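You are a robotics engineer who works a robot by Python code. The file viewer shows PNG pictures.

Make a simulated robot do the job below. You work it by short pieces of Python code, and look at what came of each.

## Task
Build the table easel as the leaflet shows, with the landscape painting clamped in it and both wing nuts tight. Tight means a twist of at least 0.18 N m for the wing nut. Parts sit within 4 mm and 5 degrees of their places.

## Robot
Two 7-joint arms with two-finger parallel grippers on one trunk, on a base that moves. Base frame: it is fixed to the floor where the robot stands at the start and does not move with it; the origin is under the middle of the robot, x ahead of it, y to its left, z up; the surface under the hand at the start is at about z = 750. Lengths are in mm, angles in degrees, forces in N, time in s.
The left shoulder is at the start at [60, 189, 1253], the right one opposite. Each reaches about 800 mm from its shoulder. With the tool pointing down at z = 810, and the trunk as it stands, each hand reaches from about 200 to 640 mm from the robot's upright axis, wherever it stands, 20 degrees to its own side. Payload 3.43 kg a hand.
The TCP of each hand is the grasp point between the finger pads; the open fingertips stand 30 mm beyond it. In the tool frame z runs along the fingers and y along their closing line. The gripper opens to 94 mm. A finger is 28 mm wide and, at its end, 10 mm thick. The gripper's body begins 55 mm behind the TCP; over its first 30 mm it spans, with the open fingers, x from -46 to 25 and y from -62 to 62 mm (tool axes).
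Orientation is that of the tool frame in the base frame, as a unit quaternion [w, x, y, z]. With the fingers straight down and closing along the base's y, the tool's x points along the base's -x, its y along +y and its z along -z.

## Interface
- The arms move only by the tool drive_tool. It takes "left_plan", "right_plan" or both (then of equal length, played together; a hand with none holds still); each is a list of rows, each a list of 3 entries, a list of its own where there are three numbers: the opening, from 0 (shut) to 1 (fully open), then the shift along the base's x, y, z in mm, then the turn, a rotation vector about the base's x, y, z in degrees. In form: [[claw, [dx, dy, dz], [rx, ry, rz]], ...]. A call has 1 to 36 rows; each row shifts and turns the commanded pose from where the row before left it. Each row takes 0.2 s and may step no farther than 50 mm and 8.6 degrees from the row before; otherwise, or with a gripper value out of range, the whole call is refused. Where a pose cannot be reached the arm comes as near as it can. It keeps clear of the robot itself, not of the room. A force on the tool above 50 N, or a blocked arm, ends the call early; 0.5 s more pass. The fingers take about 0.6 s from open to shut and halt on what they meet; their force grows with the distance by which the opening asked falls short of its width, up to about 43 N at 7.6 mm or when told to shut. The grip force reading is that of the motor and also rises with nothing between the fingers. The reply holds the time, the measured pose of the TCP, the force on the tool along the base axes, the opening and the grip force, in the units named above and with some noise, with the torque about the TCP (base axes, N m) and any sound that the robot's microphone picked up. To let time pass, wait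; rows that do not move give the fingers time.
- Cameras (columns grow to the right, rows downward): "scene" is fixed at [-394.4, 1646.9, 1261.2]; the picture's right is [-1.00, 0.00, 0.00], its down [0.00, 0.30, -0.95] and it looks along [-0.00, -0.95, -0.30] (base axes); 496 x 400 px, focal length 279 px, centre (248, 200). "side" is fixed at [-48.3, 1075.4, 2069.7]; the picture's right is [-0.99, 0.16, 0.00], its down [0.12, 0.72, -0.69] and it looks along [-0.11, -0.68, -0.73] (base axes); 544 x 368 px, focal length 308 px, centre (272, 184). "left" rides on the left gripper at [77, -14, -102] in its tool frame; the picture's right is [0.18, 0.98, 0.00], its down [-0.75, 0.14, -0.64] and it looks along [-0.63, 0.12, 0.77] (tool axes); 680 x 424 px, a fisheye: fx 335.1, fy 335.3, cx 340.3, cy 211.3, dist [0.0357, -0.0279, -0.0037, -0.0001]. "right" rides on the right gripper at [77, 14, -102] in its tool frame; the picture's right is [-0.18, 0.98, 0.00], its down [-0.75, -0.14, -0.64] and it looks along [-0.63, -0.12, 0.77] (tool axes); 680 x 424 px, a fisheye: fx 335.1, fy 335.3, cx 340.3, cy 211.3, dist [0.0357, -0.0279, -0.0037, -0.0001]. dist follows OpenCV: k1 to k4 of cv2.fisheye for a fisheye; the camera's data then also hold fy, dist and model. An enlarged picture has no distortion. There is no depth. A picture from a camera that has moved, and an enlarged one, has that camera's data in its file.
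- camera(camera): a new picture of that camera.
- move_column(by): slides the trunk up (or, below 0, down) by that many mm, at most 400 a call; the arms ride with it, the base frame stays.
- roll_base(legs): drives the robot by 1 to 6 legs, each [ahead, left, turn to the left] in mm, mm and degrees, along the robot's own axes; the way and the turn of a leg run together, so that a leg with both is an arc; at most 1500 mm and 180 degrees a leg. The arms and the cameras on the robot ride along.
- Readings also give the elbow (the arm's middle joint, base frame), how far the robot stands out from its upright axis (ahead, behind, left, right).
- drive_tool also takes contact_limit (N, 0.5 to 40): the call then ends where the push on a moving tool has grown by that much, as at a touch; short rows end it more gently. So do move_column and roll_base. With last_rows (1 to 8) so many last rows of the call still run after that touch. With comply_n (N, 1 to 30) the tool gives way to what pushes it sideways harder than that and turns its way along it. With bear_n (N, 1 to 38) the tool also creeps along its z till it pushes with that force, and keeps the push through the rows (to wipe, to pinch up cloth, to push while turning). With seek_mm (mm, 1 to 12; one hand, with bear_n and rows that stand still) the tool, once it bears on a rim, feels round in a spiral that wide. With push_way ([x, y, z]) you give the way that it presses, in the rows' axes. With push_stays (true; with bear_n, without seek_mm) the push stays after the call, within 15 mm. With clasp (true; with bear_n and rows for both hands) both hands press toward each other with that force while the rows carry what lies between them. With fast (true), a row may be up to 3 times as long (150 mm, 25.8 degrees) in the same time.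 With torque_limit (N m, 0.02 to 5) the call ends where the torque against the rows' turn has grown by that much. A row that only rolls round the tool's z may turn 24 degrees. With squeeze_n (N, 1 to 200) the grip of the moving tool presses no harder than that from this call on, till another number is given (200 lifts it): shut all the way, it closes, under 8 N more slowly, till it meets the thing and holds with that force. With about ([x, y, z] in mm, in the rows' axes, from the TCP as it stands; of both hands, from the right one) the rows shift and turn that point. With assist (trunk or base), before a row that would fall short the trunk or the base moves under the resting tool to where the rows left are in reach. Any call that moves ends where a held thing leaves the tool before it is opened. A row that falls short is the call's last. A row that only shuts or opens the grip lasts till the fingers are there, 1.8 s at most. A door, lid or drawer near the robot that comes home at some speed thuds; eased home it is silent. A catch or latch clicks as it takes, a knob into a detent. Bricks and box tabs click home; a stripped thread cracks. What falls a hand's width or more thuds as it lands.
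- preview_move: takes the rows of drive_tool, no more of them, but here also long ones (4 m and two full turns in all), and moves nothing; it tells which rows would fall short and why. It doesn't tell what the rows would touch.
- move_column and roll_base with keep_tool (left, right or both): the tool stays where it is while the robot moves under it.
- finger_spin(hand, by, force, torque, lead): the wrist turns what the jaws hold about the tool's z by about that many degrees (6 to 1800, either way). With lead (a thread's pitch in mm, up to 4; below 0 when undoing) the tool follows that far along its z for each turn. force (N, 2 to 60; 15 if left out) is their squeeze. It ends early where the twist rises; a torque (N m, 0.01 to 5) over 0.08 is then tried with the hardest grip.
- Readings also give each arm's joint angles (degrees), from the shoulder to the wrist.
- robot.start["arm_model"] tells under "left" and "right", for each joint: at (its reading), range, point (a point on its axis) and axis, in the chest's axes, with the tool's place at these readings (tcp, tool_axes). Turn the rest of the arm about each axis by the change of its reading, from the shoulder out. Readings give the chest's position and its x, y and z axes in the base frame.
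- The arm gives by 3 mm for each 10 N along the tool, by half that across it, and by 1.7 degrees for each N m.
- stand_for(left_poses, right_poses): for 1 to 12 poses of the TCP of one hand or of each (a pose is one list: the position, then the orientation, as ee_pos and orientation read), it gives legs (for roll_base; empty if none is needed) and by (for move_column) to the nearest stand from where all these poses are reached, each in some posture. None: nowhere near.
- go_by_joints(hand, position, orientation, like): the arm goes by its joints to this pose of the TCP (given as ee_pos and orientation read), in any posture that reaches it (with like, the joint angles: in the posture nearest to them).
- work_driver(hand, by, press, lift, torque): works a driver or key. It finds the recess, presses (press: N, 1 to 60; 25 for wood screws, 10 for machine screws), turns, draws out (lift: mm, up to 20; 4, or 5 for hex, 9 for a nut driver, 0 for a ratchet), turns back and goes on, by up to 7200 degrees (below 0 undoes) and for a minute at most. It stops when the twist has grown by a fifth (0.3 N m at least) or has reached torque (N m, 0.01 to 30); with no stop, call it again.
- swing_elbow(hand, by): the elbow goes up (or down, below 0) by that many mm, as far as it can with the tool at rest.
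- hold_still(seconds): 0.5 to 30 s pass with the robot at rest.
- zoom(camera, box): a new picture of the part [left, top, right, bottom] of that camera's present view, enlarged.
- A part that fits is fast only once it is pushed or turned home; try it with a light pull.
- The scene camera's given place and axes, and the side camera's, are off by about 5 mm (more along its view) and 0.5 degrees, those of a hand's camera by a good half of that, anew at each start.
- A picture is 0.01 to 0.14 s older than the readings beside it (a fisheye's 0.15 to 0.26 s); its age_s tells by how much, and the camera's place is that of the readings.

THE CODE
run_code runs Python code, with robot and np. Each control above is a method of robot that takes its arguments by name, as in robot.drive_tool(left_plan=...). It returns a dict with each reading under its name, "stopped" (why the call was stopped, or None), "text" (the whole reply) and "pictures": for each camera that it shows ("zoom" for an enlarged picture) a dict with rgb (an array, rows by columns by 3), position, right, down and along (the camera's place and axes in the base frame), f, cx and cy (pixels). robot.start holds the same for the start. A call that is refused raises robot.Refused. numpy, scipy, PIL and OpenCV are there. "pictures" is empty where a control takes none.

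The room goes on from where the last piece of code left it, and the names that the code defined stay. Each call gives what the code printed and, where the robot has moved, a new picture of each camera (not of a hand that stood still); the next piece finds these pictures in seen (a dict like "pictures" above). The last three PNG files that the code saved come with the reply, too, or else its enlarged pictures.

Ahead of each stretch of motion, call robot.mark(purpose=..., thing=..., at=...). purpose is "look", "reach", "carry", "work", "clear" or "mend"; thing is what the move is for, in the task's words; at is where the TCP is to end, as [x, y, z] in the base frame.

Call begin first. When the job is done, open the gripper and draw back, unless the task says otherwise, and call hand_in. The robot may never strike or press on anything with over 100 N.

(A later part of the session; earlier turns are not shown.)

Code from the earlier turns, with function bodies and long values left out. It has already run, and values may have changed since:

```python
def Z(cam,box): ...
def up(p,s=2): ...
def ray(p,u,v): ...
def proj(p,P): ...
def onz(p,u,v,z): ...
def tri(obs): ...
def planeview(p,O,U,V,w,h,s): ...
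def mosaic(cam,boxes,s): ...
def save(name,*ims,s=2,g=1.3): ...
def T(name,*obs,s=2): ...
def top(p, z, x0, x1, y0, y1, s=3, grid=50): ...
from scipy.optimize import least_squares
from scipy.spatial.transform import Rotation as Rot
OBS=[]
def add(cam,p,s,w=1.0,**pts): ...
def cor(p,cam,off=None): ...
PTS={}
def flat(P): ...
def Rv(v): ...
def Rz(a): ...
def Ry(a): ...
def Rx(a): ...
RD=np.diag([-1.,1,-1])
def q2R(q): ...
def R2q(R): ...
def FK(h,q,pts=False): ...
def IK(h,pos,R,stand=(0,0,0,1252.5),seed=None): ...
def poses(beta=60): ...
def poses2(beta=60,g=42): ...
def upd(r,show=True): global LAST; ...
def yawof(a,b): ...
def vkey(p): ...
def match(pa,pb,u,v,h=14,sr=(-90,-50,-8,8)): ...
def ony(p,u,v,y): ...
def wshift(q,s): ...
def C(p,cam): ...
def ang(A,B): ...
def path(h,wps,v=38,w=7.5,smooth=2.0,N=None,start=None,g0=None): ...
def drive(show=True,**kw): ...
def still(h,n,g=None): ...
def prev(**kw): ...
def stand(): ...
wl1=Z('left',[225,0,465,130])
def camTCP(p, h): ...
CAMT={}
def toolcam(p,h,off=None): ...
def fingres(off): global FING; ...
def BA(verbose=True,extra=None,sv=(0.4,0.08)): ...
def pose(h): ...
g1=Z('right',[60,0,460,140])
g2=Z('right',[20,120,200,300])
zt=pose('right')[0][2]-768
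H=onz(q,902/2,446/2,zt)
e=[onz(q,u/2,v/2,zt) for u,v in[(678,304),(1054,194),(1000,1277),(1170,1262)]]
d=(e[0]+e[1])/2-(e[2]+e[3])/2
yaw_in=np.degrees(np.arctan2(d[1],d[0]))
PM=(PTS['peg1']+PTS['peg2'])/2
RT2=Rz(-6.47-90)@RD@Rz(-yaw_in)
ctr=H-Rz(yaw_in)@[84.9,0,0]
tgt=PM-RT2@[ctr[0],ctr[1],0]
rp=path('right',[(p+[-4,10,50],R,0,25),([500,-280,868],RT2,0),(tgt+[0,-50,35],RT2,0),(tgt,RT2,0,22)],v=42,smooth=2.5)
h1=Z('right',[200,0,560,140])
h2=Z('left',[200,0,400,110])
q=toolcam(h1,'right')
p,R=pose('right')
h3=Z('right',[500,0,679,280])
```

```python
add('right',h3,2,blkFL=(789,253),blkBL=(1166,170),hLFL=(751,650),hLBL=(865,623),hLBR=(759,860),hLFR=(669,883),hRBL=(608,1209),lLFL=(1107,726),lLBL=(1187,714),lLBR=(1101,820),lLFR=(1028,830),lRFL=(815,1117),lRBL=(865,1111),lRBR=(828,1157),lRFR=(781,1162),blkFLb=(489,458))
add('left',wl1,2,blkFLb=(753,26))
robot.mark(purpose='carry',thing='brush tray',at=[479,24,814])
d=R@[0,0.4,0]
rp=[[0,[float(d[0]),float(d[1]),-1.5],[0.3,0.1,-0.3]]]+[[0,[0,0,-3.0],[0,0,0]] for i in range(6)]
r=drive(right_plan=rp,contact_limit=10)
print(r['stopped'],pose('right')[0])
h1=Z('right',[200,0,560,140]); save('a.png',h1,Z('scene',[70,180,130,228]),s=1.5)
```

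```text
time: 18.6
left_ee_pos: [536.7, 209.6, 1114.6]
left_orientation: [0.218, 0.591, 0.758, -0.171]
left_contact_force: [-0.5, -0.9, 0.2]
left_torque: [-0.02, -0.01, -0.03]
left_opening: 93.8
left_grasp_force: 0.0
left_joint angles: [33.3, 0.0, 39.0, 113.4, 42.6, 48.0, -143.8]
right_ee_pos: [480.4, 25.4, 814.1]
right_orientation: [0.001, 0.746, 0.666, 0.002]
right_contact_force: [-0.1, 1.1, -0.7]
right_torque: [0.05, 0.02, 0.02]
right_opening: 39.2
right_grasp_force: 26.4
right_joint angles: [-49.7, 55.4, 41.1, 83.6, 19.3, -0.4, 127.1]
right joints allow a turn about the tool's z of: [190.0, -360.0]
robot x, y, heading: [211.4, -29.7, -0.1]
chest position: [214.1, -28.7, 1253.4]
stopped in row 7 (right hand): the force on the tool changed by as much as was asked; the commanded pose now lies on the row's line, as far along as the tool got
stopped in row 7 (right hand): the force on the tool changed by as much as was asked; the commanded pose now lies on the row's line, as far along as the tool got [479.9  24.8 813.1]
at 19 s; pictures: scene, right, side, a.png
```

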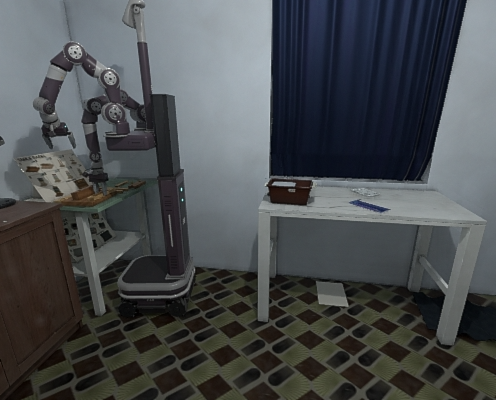

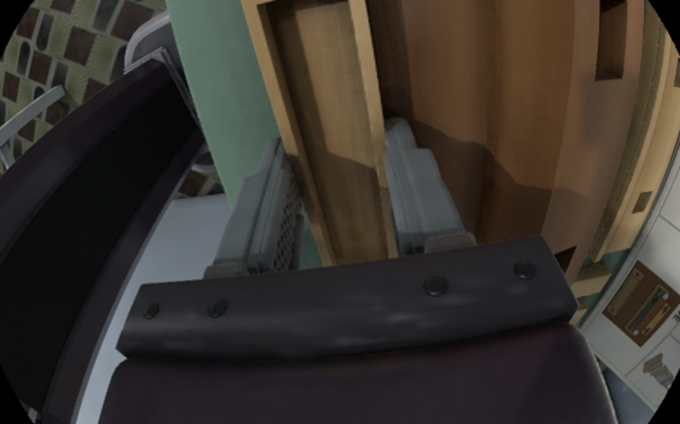

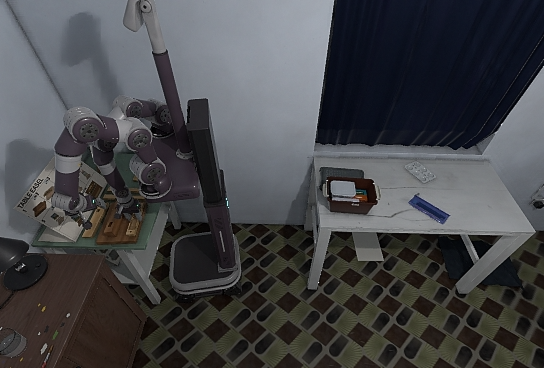

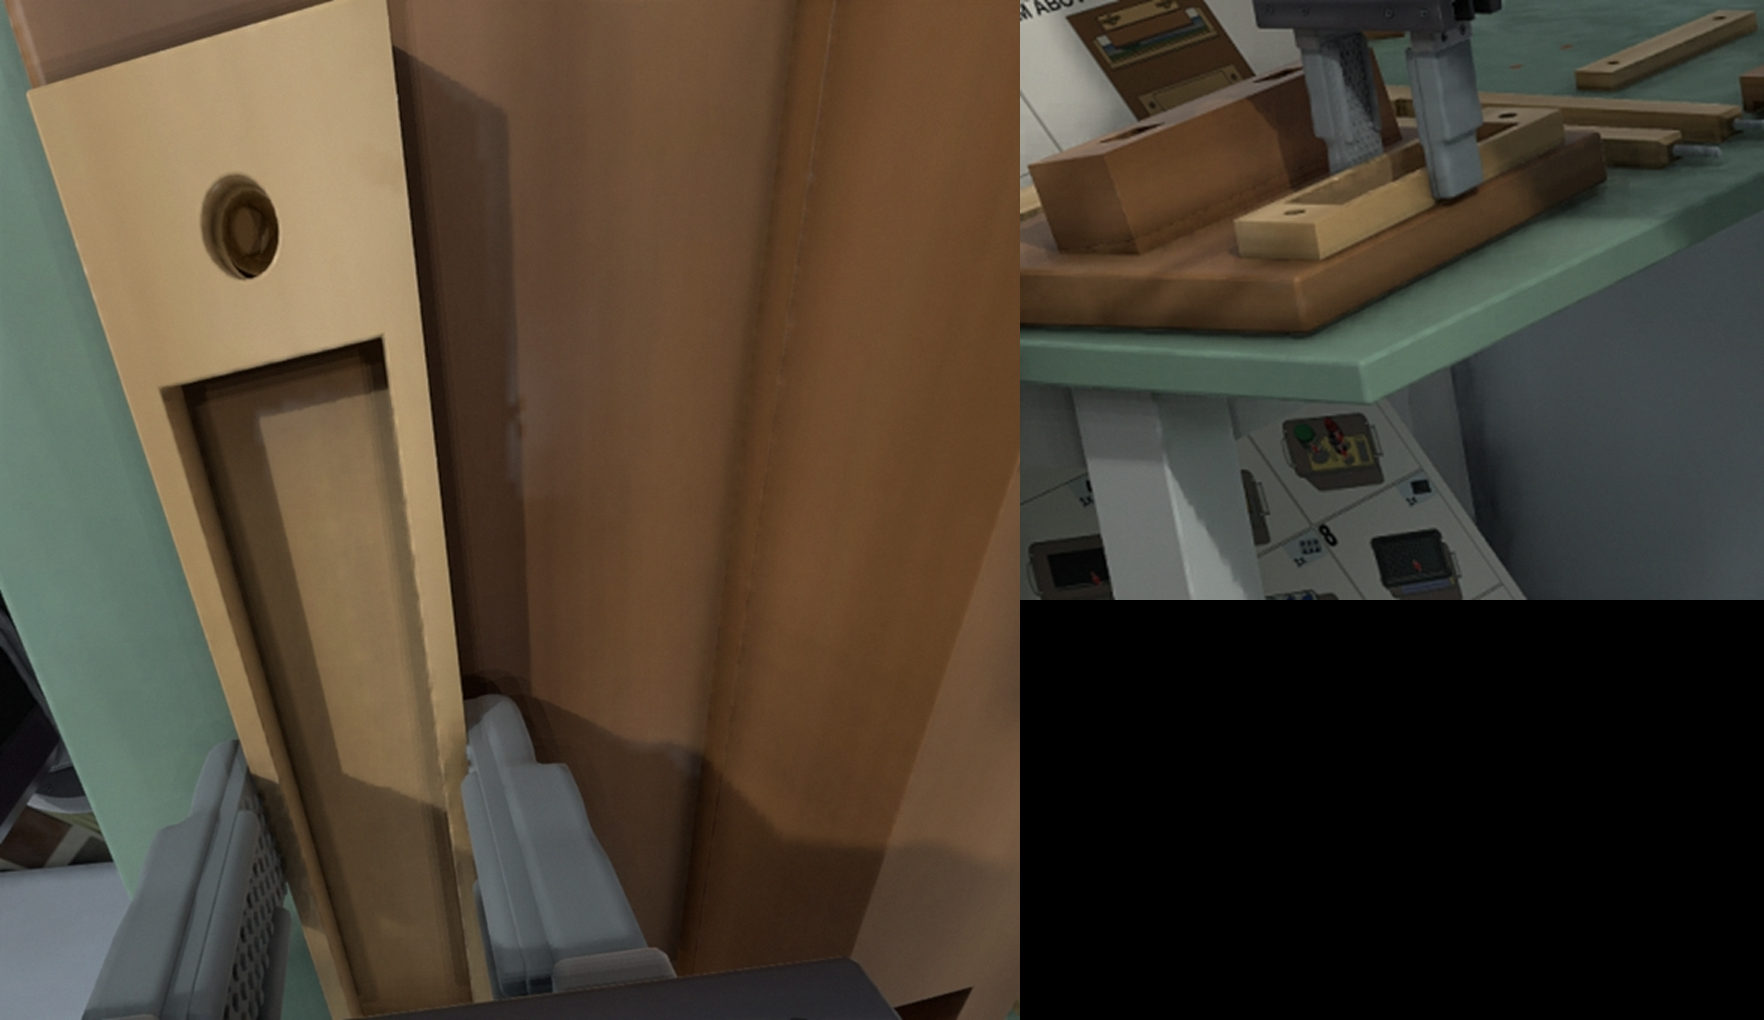

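```python
def flat(P):
    r=[]
    for grp in (['tray1','tray2','trayFL','trayBR','trayFR'],['peg1','peg2'],['blkFL','blkFR'],['blkBL','blkBR'],['u1sR','u1sL','u1fR','u1fL','u2sR','u2sL'],['clFL','clFR','clBL','clBR'],['top1','top2'],['ledBL','ledBR','lLFL','lLBR','lRFL','lRBR']):
        z=np.array([P[n][2] for n in grp]); r+=list((z-z.mean())/0.3)
    return r
BA(extra=flat,verbose=['blk','h','l','st','u','nut'])
def tilt(a,b): d=PTS[b]-PTS[a]; return round(float(np.degrees(np.arctan2(-d[2],np.hypot(d[0],d[1])))),2)
print(tilt('blkFL','blkBL'),tilt('blkFR','blkBR'),90+tilt('blkFLb','blkFL'),yawof('blkFR','blkFL'),yawof('blkBR','blkBL'))
BETA=60
def Ulie(psi): return Rz(psi)@np.array([[0,0,-1],[0,-1,0],[-1,0,0.]])
RG=Ry(-BETA)@RD; PG=np.array([-26.8,0,113])
sh2=(PTS['u2sR']+PTS['u2sL'])/2; d=sh2-PTS['st2']; psi2=np.degrees(np.arctan2(d[1],d[0])); sh2[2]=758
RU=Ulie(psi2); foot2=sh2-67.5*RU[:,2]; pg=foot2+RU@PG; Rg=RU@RG; hov=pg-65*Rg[:,2]; print(psi2,foot2,pg,hov)
p,R=pose('right')
def Rr(tl,ro): return Rz(psi2)@Ry(-tl)@Rz(ro)@RD
rp=path('right',[(p+[0,0,32],R,0.58,20),([490,0,885],Rr(10,-55),0.58),([505,-70,900],Rr(25,30),0.5),([520,-135,880],Rr(30,115),0.45),(hov,Rg,0.43)],w=8.5,smooth=1.0,g0=0.58)
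print(len(rp)); prev(right_plan=rp[:36])
```

```text
rms mm 0.27 [('right', 'peg1', 0.9), ('right', 'blkBL', 0.8), ('right', 'st1', 1.1), ('right', 'st2', 0.9), ('side', 'pTLF', 0.8), ('side', 'nut2', 1.1), ('side', 'clBL', 1.0), ('side', 'clFL', 0.9), ('scene', 'clFL', 0.8), ('scene', 'peg2', 1.0), ('right', 'blkFR', 0.8), ('right', 'ledBL', 1.4)]
stand ['-1.12', '-0.00', '-0.02'] fing [-0.1  0.1 -0.3  0.1 -0.6 -0.2 -0.1  0.2 -0.1 -0.2 -0.   0.   0.8 -0.3  0.1 -0.1  0.2 -0.  -0.2 -0.1] [13.7  0.9]
left [-1.6 -0.5  3.7] ['-0.23', '-0.06', '-0.04']
right [-1.5  1.3  3.3] ['0.15', '0.20', '0.10']
side [ 2.8 -0.7  1.9] ['-0.21', '0.15', '-0.24']
scene [3.4 4.7 5.8] ['0.19', '-0.08', '0.35']
  view [ 390.8  -10.6 1159.1] [-0.   0.1 -0.6] ['-0.01', '-0.05', '0.13']
  view [ 241.2 -249.8 1110.7] [0.1 0.3 0.1] ['-0.06', '-0.04', '-0.05']
  view [ 453.1 -280.6 1111.6] [ 0.2 -0.1  1.3] ['0.04', '-0.04', '-0.02']
  view [ 602.1  -40.1 1160. ] [-0.5  0.   1.1] ['-0.02', '-0.05', '-0.14']
  view [ 623.7 -287.2  952.1] [-0.5  0.3  0.2] ['-0.07', '-0.02', '-0.05']
  view [ 492.1  320.2 1159.9] [ 0.1 -0.4 -0.2] ['0.03', '0.05', '0.00']
  view [ 607.8 -366.1  885.5] [-0.2  0.3  0.1] ['-0.02', '0.04', '0.01']
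  view [501.9 100.8 927.2] [-0.2  0.4 -1.1] ['-0.00', '0.03', '0.06']
blkFR [544.7 -83.6 827.2]; blkBR [583.7 -88.  821.6]; blkFL [567.4 114.2 827.7]; blkBL [605.8 109.9 821.9]; hRFR [559.8 -54.3 826.6]; hRFL [563.  -26.5 826.4]; hRBL [578.7 -28.2 823.8]; hRBR [575.6 -56.4 823.7]; hLFR [572.   54.4 826.5]; hLFL [575.3  82.7 826.4]; hLBL [590.8  80.9 824.1]; hLBR [587.7  52.6 823.6]; ledBL [738.   73.9 764.4]; lLFR [703.2  13.7 763.9]; lLFL [706.9  34.1 763.9]; lLBL [723.3  31.3 763.9]; lLBR [719.4  11.  764. ]; lRFR [684.7 -94.7 763.8]; lRFL [688.2 -74.  764. ]; lRBL [704.5 -76.3 764. ]; lRBR [700.8 -97.3 763.9]; lipFL [687.2  82.5 770.1]; lipBL [693.4  81.2 770.5]; leafBL [766.8  94.1 754.6]; leafBR [ 687.7 -318.1  754.7]; nut1 [ 457.8 -385.   758.3]; nut2 [ 427.7 -460.3  757.9]; u1sR [ 603.  -241.4  765.4]; u1sL [ 608.4 -214.3  765.6]; u1fR [ 668.8 -254.8  765.8]; u1fL [ 674.6 -227.7  765.8]; u2sR [ 615.3 -186.8  765.1]; u2sL [ 619.1 -159.9  766.2]; st1 [ 384.9 -181.3  757.4]; st2 [ 396.2 -130.3  758. ]; ledBR [ 701.  -142.2  763.9]; blkFLb [559.5 114.7 779.8]; 
8.59 8.07 9.319999999999993 (-6.54, 199.1) (-6.35, 199.2)
-11.013860356114675 [ 683.4 -186.2  758. ] [ 572.5 -164.7  784.8] [ 540.6 -158.4  841.1]
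35
every row is in reach
at 19 s; pictures: scene, side
```

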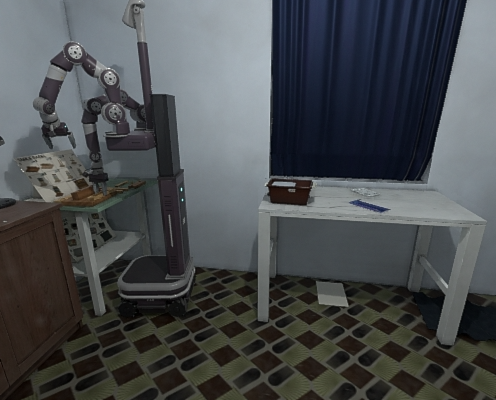

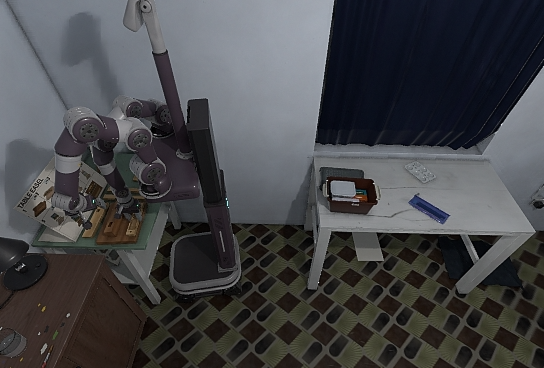

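```python
robot.mark(purpose='clear',thing='brush tray',at=[float(a) for a in p])
r=drive(show=False,right_plan=still('right',1,0.58))
robot.mark(purpose='reach',thing='upright',at=[float(a) for a in pg])
r=drive(right_plan=rp)
def err(h,P,Rt):
    p,R=pose(h); print('err',np.array(P)-p,np.round(np.degrees(Rot.from_matrix(Rt@R.T).as_rotvec()),2).tolist()); return p,R
err('right',hov,Rg)
h1=Z('right',[200,0,480,270]); save('a.png',h1); h2=Z('left',[200,0,400,110]); save('b.png',h2)
```

```text
time: 27.2
left_ee_pos: [536.9, 209.4, 1114.6]
left_orientation: [0.218, 0.591, 0.758, -0.171]
left_contact_force: [-0.5, 0.5, -0.3]
left_torque: [-0.01, 0.01, 0.01]
left_opening: 93.8
left_grasp_force: 0.1
left_joint angles: [33.3, -0.4, 40.2, 112.6, 42.5, 48.0, -143.9]
right_ee_pos: [541.2, -159.8, 841.3]
right_orientation: [0.029, 0.962, -0.092, 0.257]
right_contact_force: [0.1, 0.7, -0.6]
right_torque: [0.02, 0.0, -0.02]
right_opening: 40.5
right_grasp_force: 0.2
right_joint angles: [-25.7, 77.7, 10.1, 128.0, 20.0, -62.0, -157.1]
right joints allow a turn about the tool's z of: [330.0, -10.0]
robot x, y, heading: [211.4, -29.7, -0.1]
chest position: [213.2, -30.3, 1254.6]
err [-0.  -1.2 -0.5] [0.26, 0.06, -0.11]
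at 27 s; pictures: scene, right, side, a.png, b.png
```

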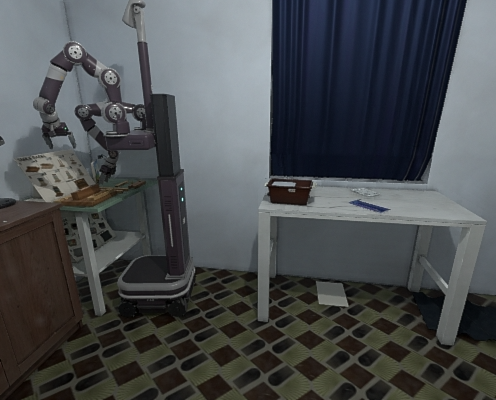

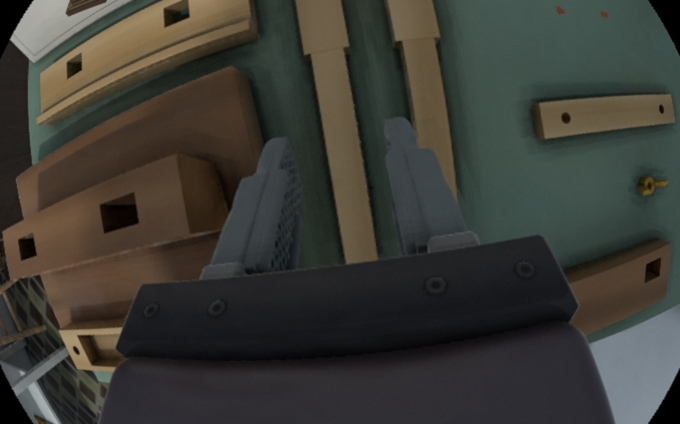

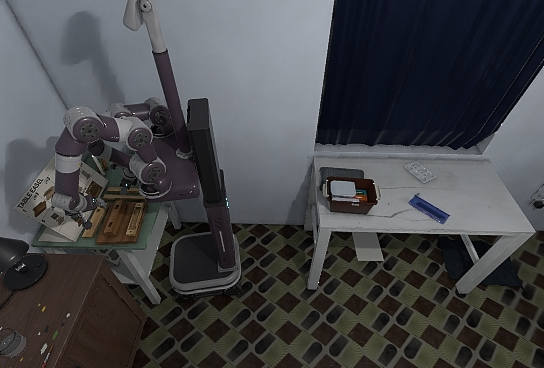

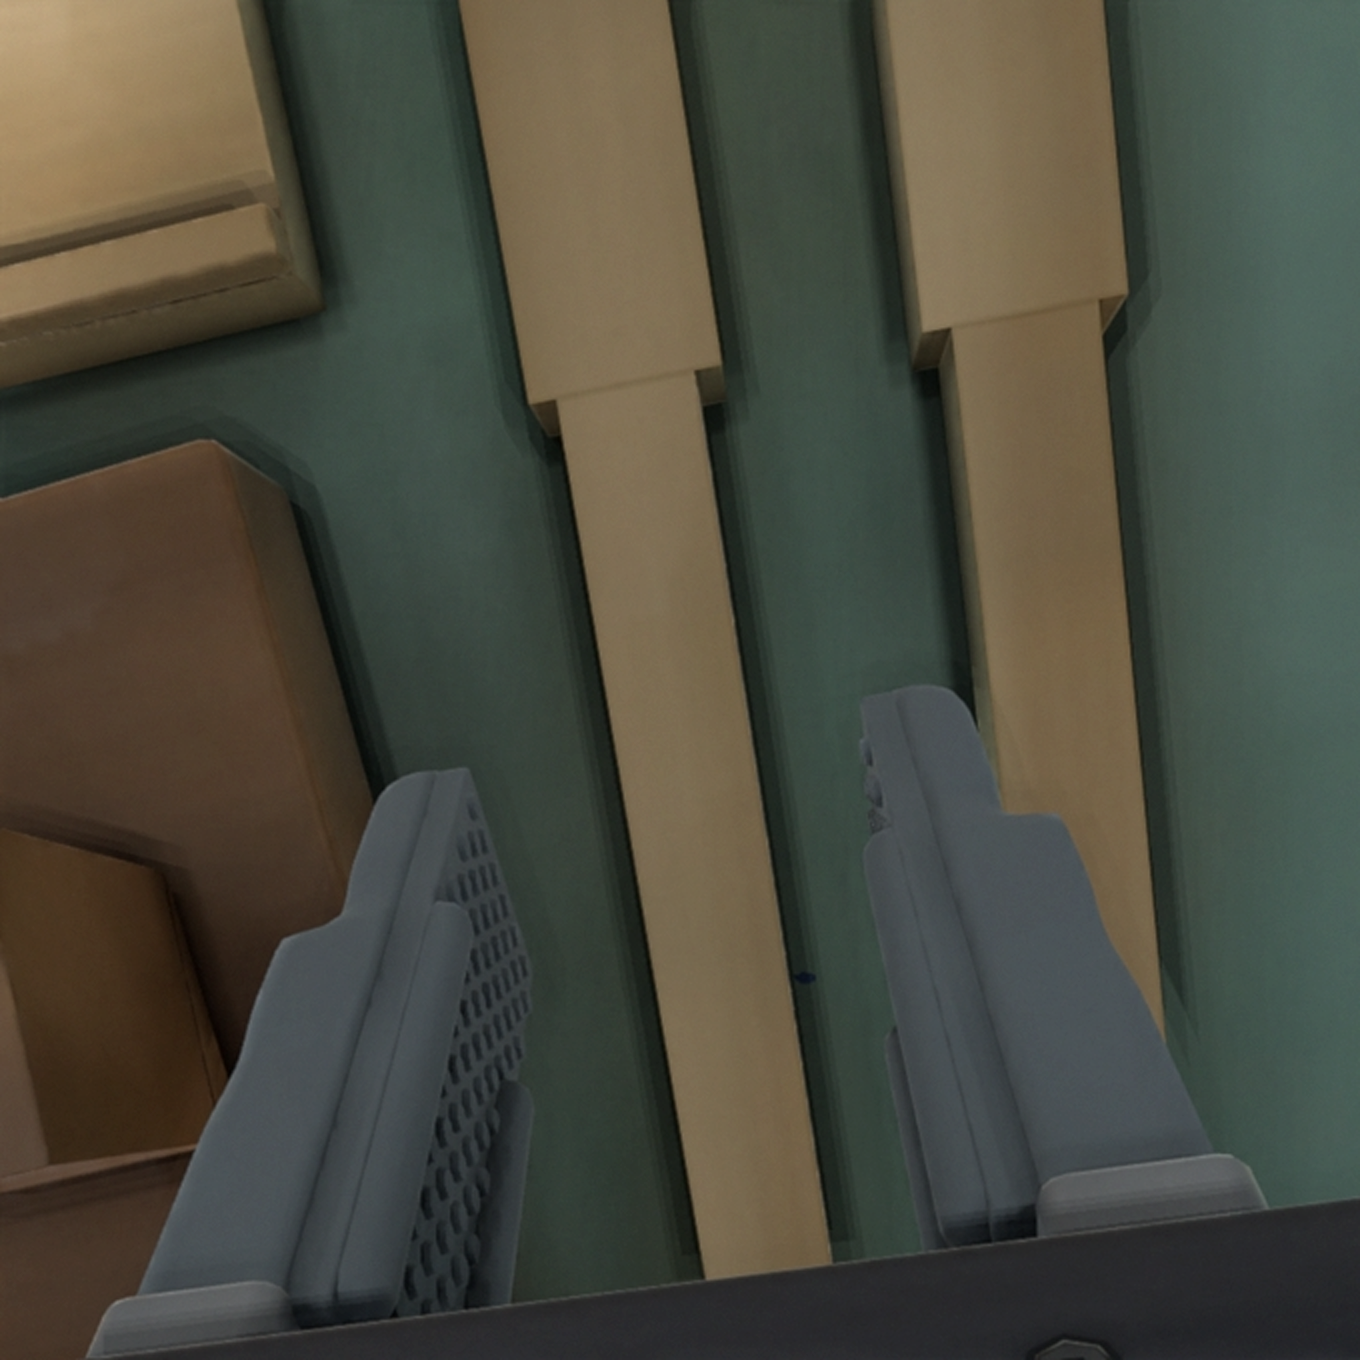

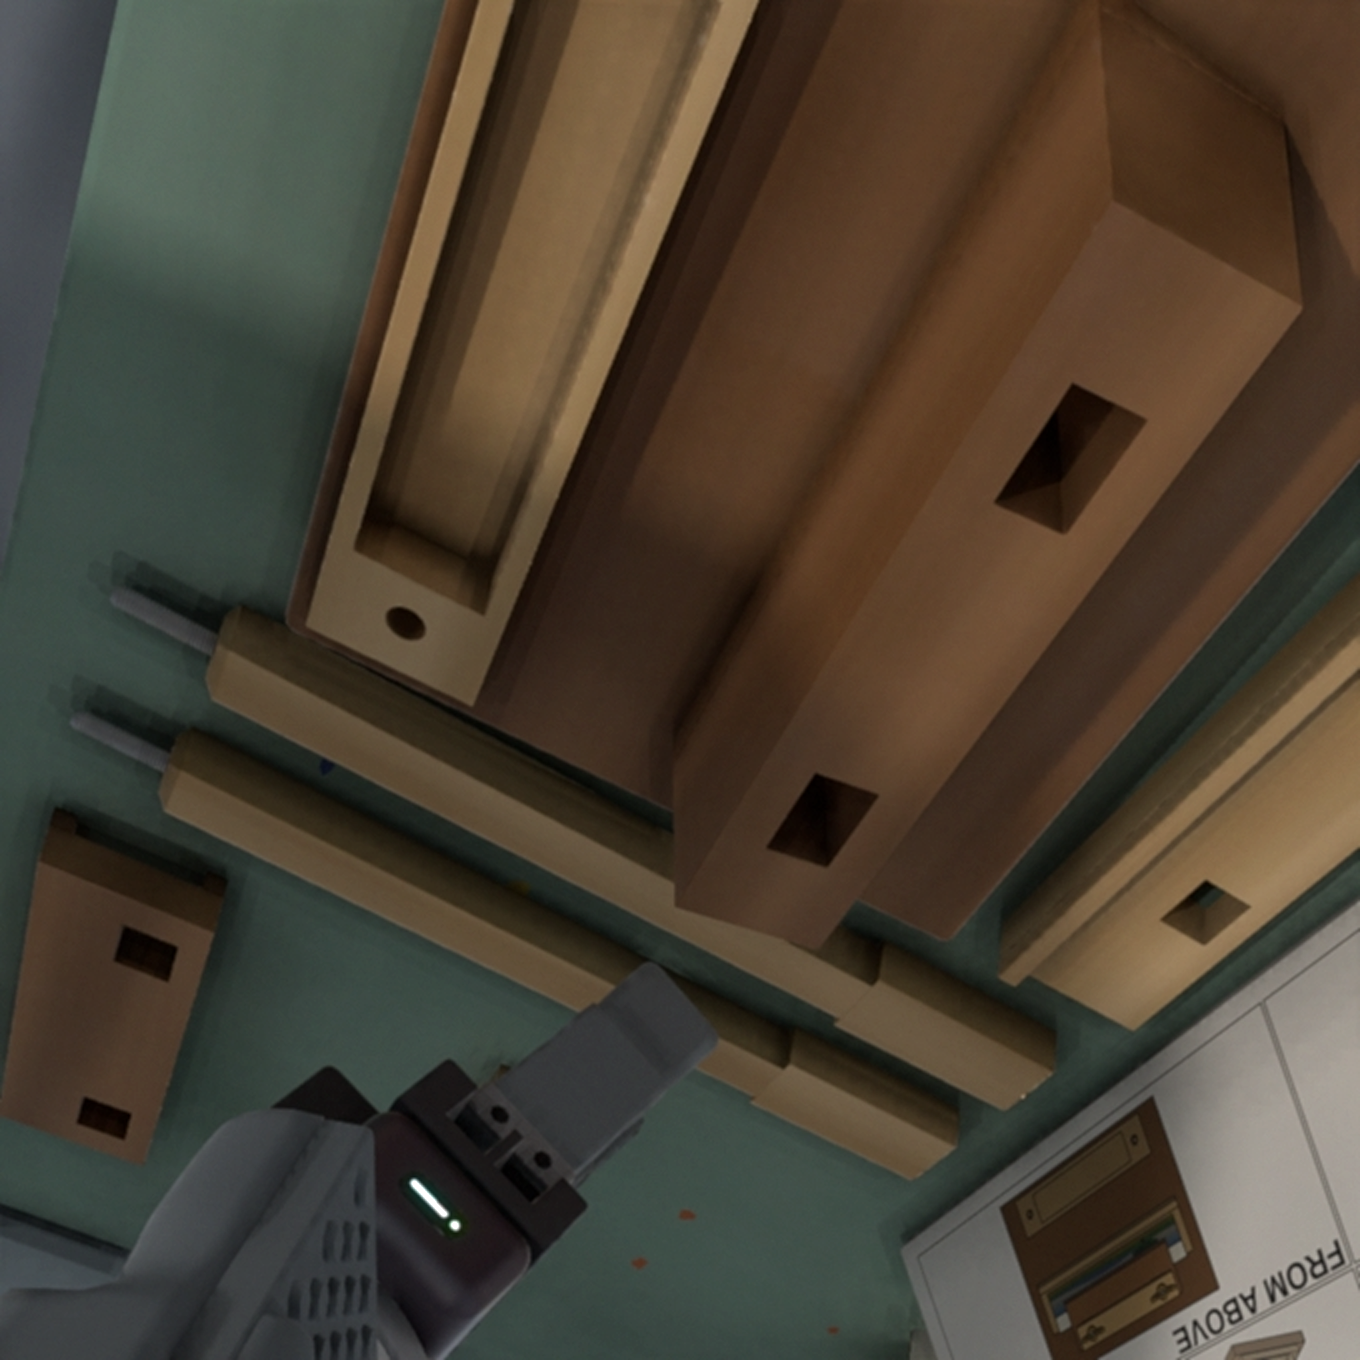

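```python
add('right',h1,2,u2sL=(529,404),u2sR=(722,365),u1sL=(920,333),u1sR=(1128,293))
c=C(h1,'right')
E=[onz(c,u/2,v/2,766) for u,v in[(557,401),(695,372),(706,1279),(832,1264),(461,0),(668,0)]]
print(E); m0=(E[0]+E[1])/2; m1=(E[2]+E[3])/2; d=m0-m1; print(m0,np.degrees(np.arctan2(d[1],d[0])),np.linalg.norm(E[0]-E[1]))
h3=Z('right',[0,130,240,330]); save('a.png',h3); h4=Z('right',[20,0,300,140]); save('b.png',h4)
```

```text
[array([ 620.9, -160.6,  766. ]), array([ 617.3, -180.2,  766. ]), array([ 491.8, -136.1,  766. ]), array([ 487.8, -155.6,  766. ]), array([ 673.2, -166.7,  766. ]), array([ 662.2, -192.8,  766. ])]
[ 619.1 -170.4  766. ] -10.773089128855185 19.90927435443685
at 27 s; pictures: a.png, b.png
```

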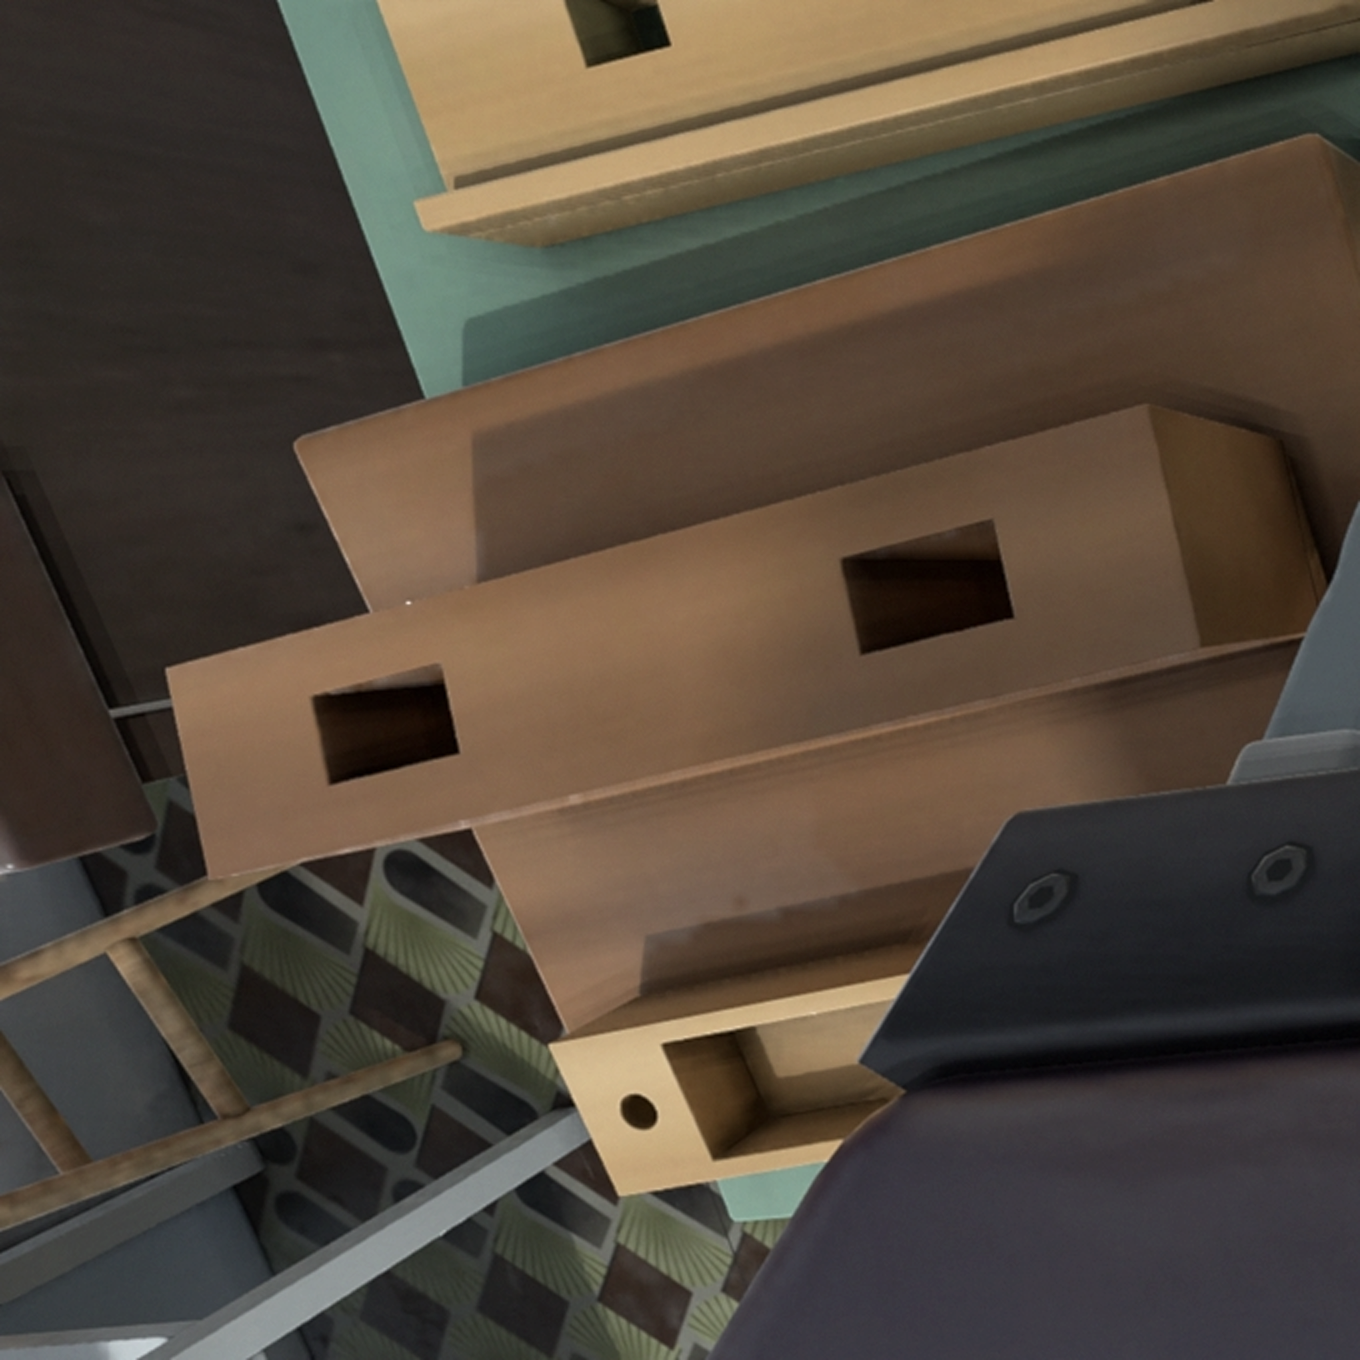

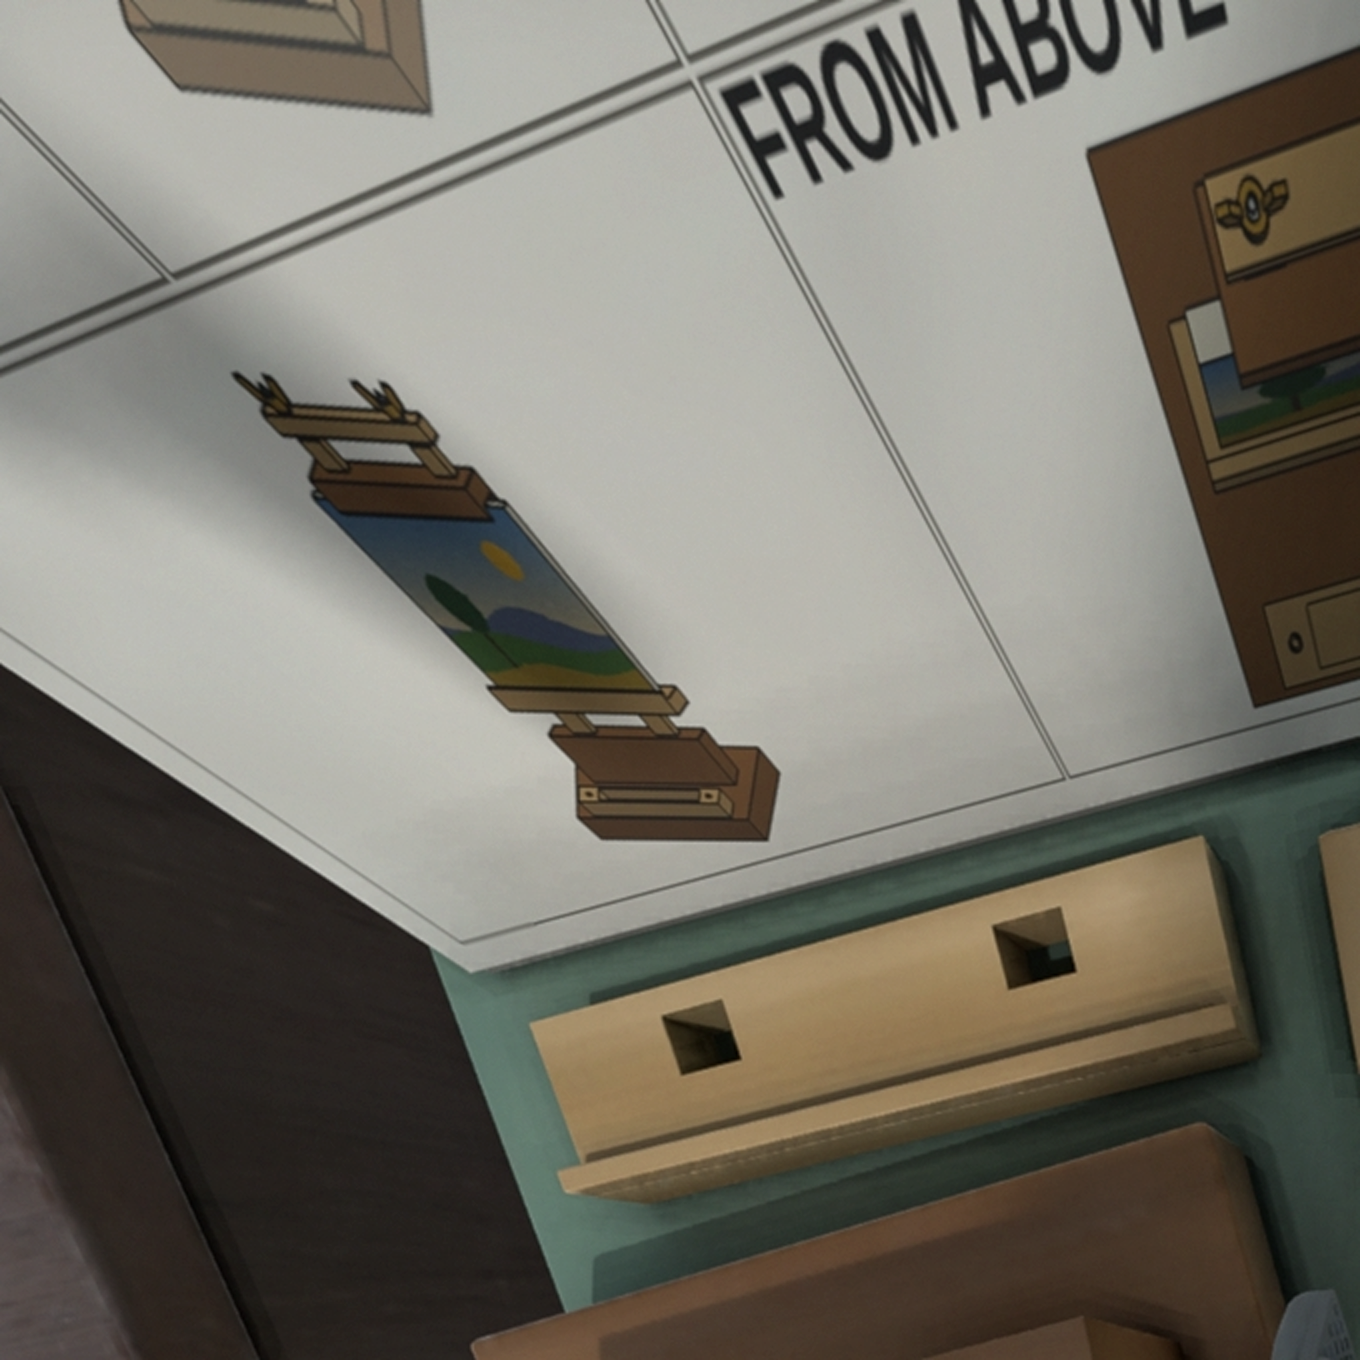

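```python
add('right',h3,2,blkBL=(166,668),blkFL=(210,879),blkBR=(1150,404),blkFR=(1200,648),hLBL=(312,696),hLBR=(441,663),hLFR=(460,753),hLFL=(329,785),hRBL=(841,558),hRBR=(993,519),hRFR=(1015,617),hRFL=(860,655),lLFL=(586,68),lLFR=(672,45),lipFL=(426,232),lipBL=(415,201))
add('right',h4,2,ledBL=(530,1024),ledBR=(1204,836),lLBL=(661,1015),lLBR=(723,999),lLFR=(742,1059),lLFL=(681,1076),lRBL=(991,925),lRBR=(1061,906),lRFR=(1077,972),lRFL=(1008,990),leafBL=(470,973))
add('left',h2,2,blkFL=(1113,203),blkBL=(1301,307),blkFR=(676,905),blkBR=(819,949),hLFL=(1073,382),hLBL=(1147,421),hLBR=(1064,535),hLFR=(994,502),hRFL=(817,773),hRBL=(879,795),hRBR=(827,867),hRFR=(766,847),ledBR=(1135,1030),u2sR=(834,1021),u1sR=(751,1101),st2=(111,596),st1=(71,719),spot2=(686,1215),clBR=(143,1163))
psi2=-10.8; RU=Ulie(psi2); foot2=np.array([m0[0],m0[1],758])-67.5*RU[:,2]; pg=foot2+RU@PG; Rg=RU@RG; print(pg)
robot.mark(purpose='reach',thing='upright',at=[float(a) for a in pg])
rp=path('right',[(pg-25*Rg[:,2],Rg,0.4),(pg,Rg,0.4,14)],v=25,smooth=1.5)+still('right',2,0.0)
r=drive(right_plan=rp,squeeze_n=200)
err('right',pg,Rg)
h1=Z('right',[200,0,480,270]); save('a.png',h1,Z('left',[200,0,400,110]),s=1.4)
```

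```text
[ 574.4 -161.9  784.8]
time: 29.3
left_ee_pos: [536.7, 209.2, 1114.7]
left_orientation: [0.218, 0.591, 0.758, -0.171]
left_contact_force: [0.1, 0.0, -0.1]
left_mean force: [0.2, 0.36, -0.1]
left_torque: [-0.01, 0.02, 0.0]
left_opening: 93.8
left_grasp_force: 0.1
left_joint angles: [33.4, -0.4, 40.2, 112.7, 42.5, 48.0, -144.0]
right_ee_pos: [573.7, -162.7, 785.1]
right_orientation: [0.024, 0.962, -0.092, 0.255]
right_contact_force: [0.7, 0.2, -0.2]
right_mean force: [-0.03, -0.09, 0.06]
right_torque: [-0.03, -0.01, 0.0]
right_opening: 18.6
right_grasp_force: 42.9
right_joint angles: [-20.6, 86.6, 7.8, 114.5, 18.2, -56.3, -162.3]
right joints allow a turn about the tool's z of: [330.0, -10.0]
robot x, y, heading: [211.4, -29.7, -0.1]
chest position: [213.4, -30.4, 1254.6]
err [ 0.9  1.2 -0.7] [-0.12, -0.13, 0.11]
at 29 s; pictures: scene, right, side, a.png
```

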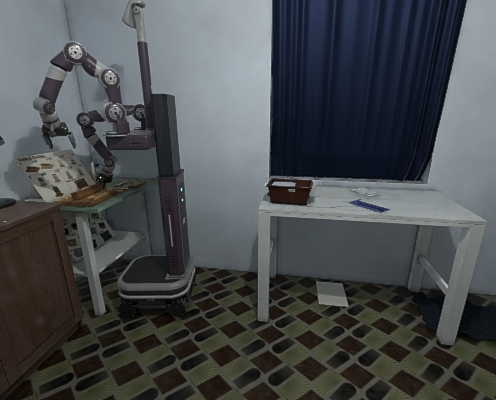

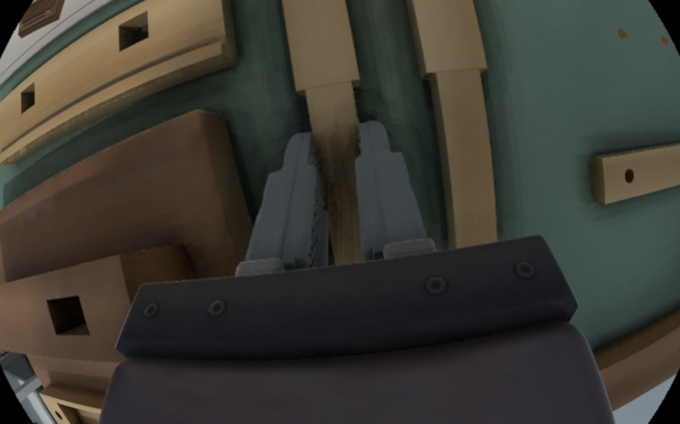

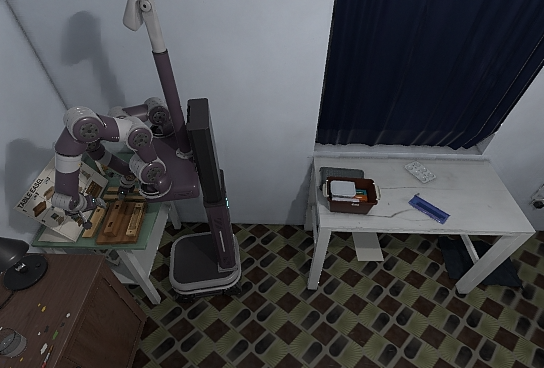

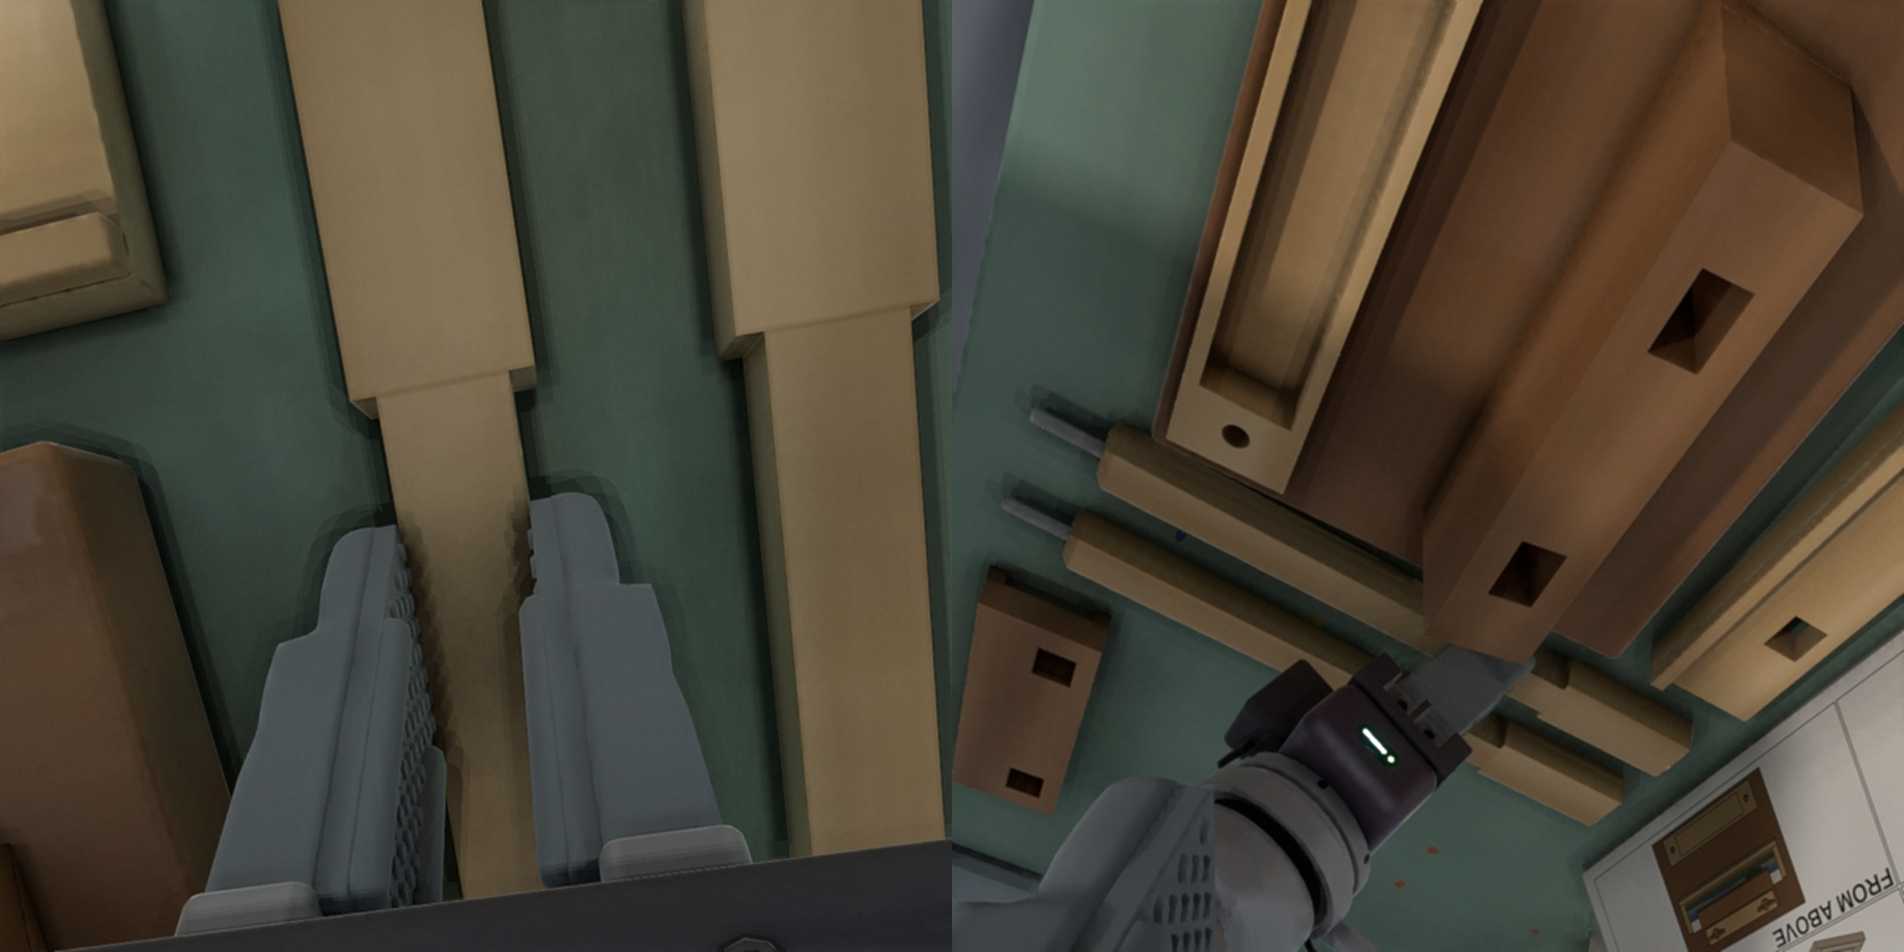

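```python
add('right',h1,1.4,u1sL=(736,337),u1sR=(938,301))
CAMT['right']=(np.array([77.2,14.2,-101.9]),CAMT['right'][1]); CAMT['left']=(np.array([77.6,-14.5,-101.9]),CAMT['left'][1])
BA(extra=flat,verbose=['blk','h'],sv=(0.6,0.12))
def fitblock():
    def model(x):
        c=x[:3];Re=Rz(x[3])@Ry(x[4]); M={}
        for n,sx in(('F',-1),('B',1)):
            for m,sy in(('R',-1),('L',1)):
                M['blk'+n+m]=c+Re@[sx*x[5],sy*x[6],0]
                for hh,s in(('R',-1),('L',1)): M['h'+hh+n+m]=c+Re@[sx*x[7],s*x[9]+sy*x[8],0]
        M['blkFLb']=c+Re@[-x[5],x[6],-x[10]]
        return M
    ob=[(C(o[1],o[0]),o) for o in OBS if o[2][:3]=='blk' or o[2][:2] in('hR','hL')]
    def f(x):
        M=model(x); return np.concatenate([(proj(q,M[o[2]])-[o[3],o[4]])*((M[o[2]]-q['position'])@q['along'])/q['f'] for q,o in ob])
    s=least_squares(f,[575,13,825,-6.5,8.5,20,100,8,14,55,48],loss='soft_l1',f_scale=0.4)
    cov=np.linalg.inv(s.jac.T@s.jac)*np.mean(s.fun**2)
    print(np.round(s.x,2).tolist(),np.round(np.sqrt(np.diag(cov)),2).tolist()); return s.x
BX=fitblock()
k1=Z('right',[230,0,430,110]); save('a.png',k1)
```

```text
rms mm 2.73 [('left', 'blkBL', 0.8), ('right', 'blkBL', 0.8), ('left', 'spot2', 13.1), ('left', 'clBL', 1.0), ('left', 'clBR', 1.0), ('left', 'nut2', 1.0), ('left', 'u1sL', 1.4), ('right', 'u1sR', 0.8), ('right', 'u2sR', 1.1), ('right', 'u2sL', 1.1), ('right', 'st1', 0.8), ('side', 'u2sL', 1.4), ('side', 'st1', 1.0), ('side', 'clBL', 0.9), ('side', 'clFL', 0.8), ('scene', 'clFL', 0.9), ('scene', 'blkFR', 0.9), ('scene', 'peg2', 1.0), ('scene', 'st2', 1.1), ('right', 'spot2', 15.9), ('right', 'ledBL', 1.2), ('right', 'spot2', 20.1), ('left', 'spot2', 16.8), ('right', 'u2sL', 1.3), ('right', 'u2sR', 1.1), ('right', 'u1sL', 1.6), ('right', 'u1sR', 1.5),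 ('right', 'blkFR', 0.9), ('right', 'ledBL', 0.8), ('left', 'st1', 0.9), ('left', 'spot2', 64.3)]
stand ['-1.09', '-0.04', '-0.03'] fing [-0.4 -0.1 -0.6 -0.1 -1.1 -0.3 -0.4  0.1 -0.7 -0.3 -0.4 -0.1  0.2 -0.4 -0.2  0.5 -0.2  0.2 -0.7  0.2] [13.6  0.9]
left [-1.7 -0.5  3.7] ['-0.15', '-0.08', '-0.02']
right [-1.2  1.5  3.2] ['0.29', '0.23', '0.12']
side [ 2.8 -0.7  1.9] ['-0.22', '0.14', '-0.22']
scene [3.4 4.7 5.8] ['0.19', '-0.09', '0.35']
  view [ 390.8  -10.6 1159.1] [ 0.1  0.3 -0.7] ['-0.11', '-0.00', '0.13']
  view [ 241.2 -249.8 1110.7] [0.1 0.3 0.1] ['-0.18', '-0.09', '-0.06']
  view [ 453.1 -280.6 1111.6] [ 0.1 -0.1  1.4] ['-0.08', '-0.09', '-0.03']
  view [ 602.1  -40.1 1160. ] [-0.6 -0.   1.2] ['-0.12', '0.01', '-0.14']
  view [ 623.7 -287.2  952.1] [-0.5  0.3  0.2] ['-0.15', '-0.15', '-0.08']
  view [ 492.1  320.2 1159.9] [ 0.2 -0.3 -0.1] ['-0.06', '0.05', '0.05']
  view [ 607.8 -366.1  885.5] [-0.3  0.4  0.1] ['-0.08', '-0.02', '0.00']
  view [501.9 100.8 927.2] [-0.3  0.4 -1.1] ['-0.11', '0.03', '0.05']
  view [ 553.8 -174.3  968.7] [ 0.6  0.6 -0.2] ['-0.14', '0.14', '-0.04']
  view [ 492.3  321.5 1159.5] [-0.  -0.1 -0.1] ['-0.06', '0.08', '0.07']
  view [ 587.1 -181.   912.4] [-0.  0.  0.] ['-0.05', '-0.04', '0.00']
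blkFR [545.  -83.3 827.8]; blkBR [583.8 -87.9 822. ]; blkFL [567.5 114.1 828.2]; blkBL [605.9 109.9 822.2]; hRFR [559.9 -54.3 826.8]; hRFL [563.2 -26.4 826.9]; hRBL [578.9 -28.1 824.1]; hRBR [575.7 -56.3 824.2]; hLFR [572.2  54.5 826.7]; hLFL [575.4  82.7 826.7]; hLBL [591.   80.9 824.2]; hLBR [587.9  52.6 823.9]; blkFLb [559.6 114.7 779.8]; 
[575.53, 13.2, 825.3, -6.41, 9.07, 19.64, 99.37, 8.01, 14.19, 54.84, 48.88] [0.04, 0.04, 0.05, 0.03, 0.19, 0.07, 0.07, 0.05, 0.05, 0.05, 0.39]
at 29 s; pictures: a.png
```

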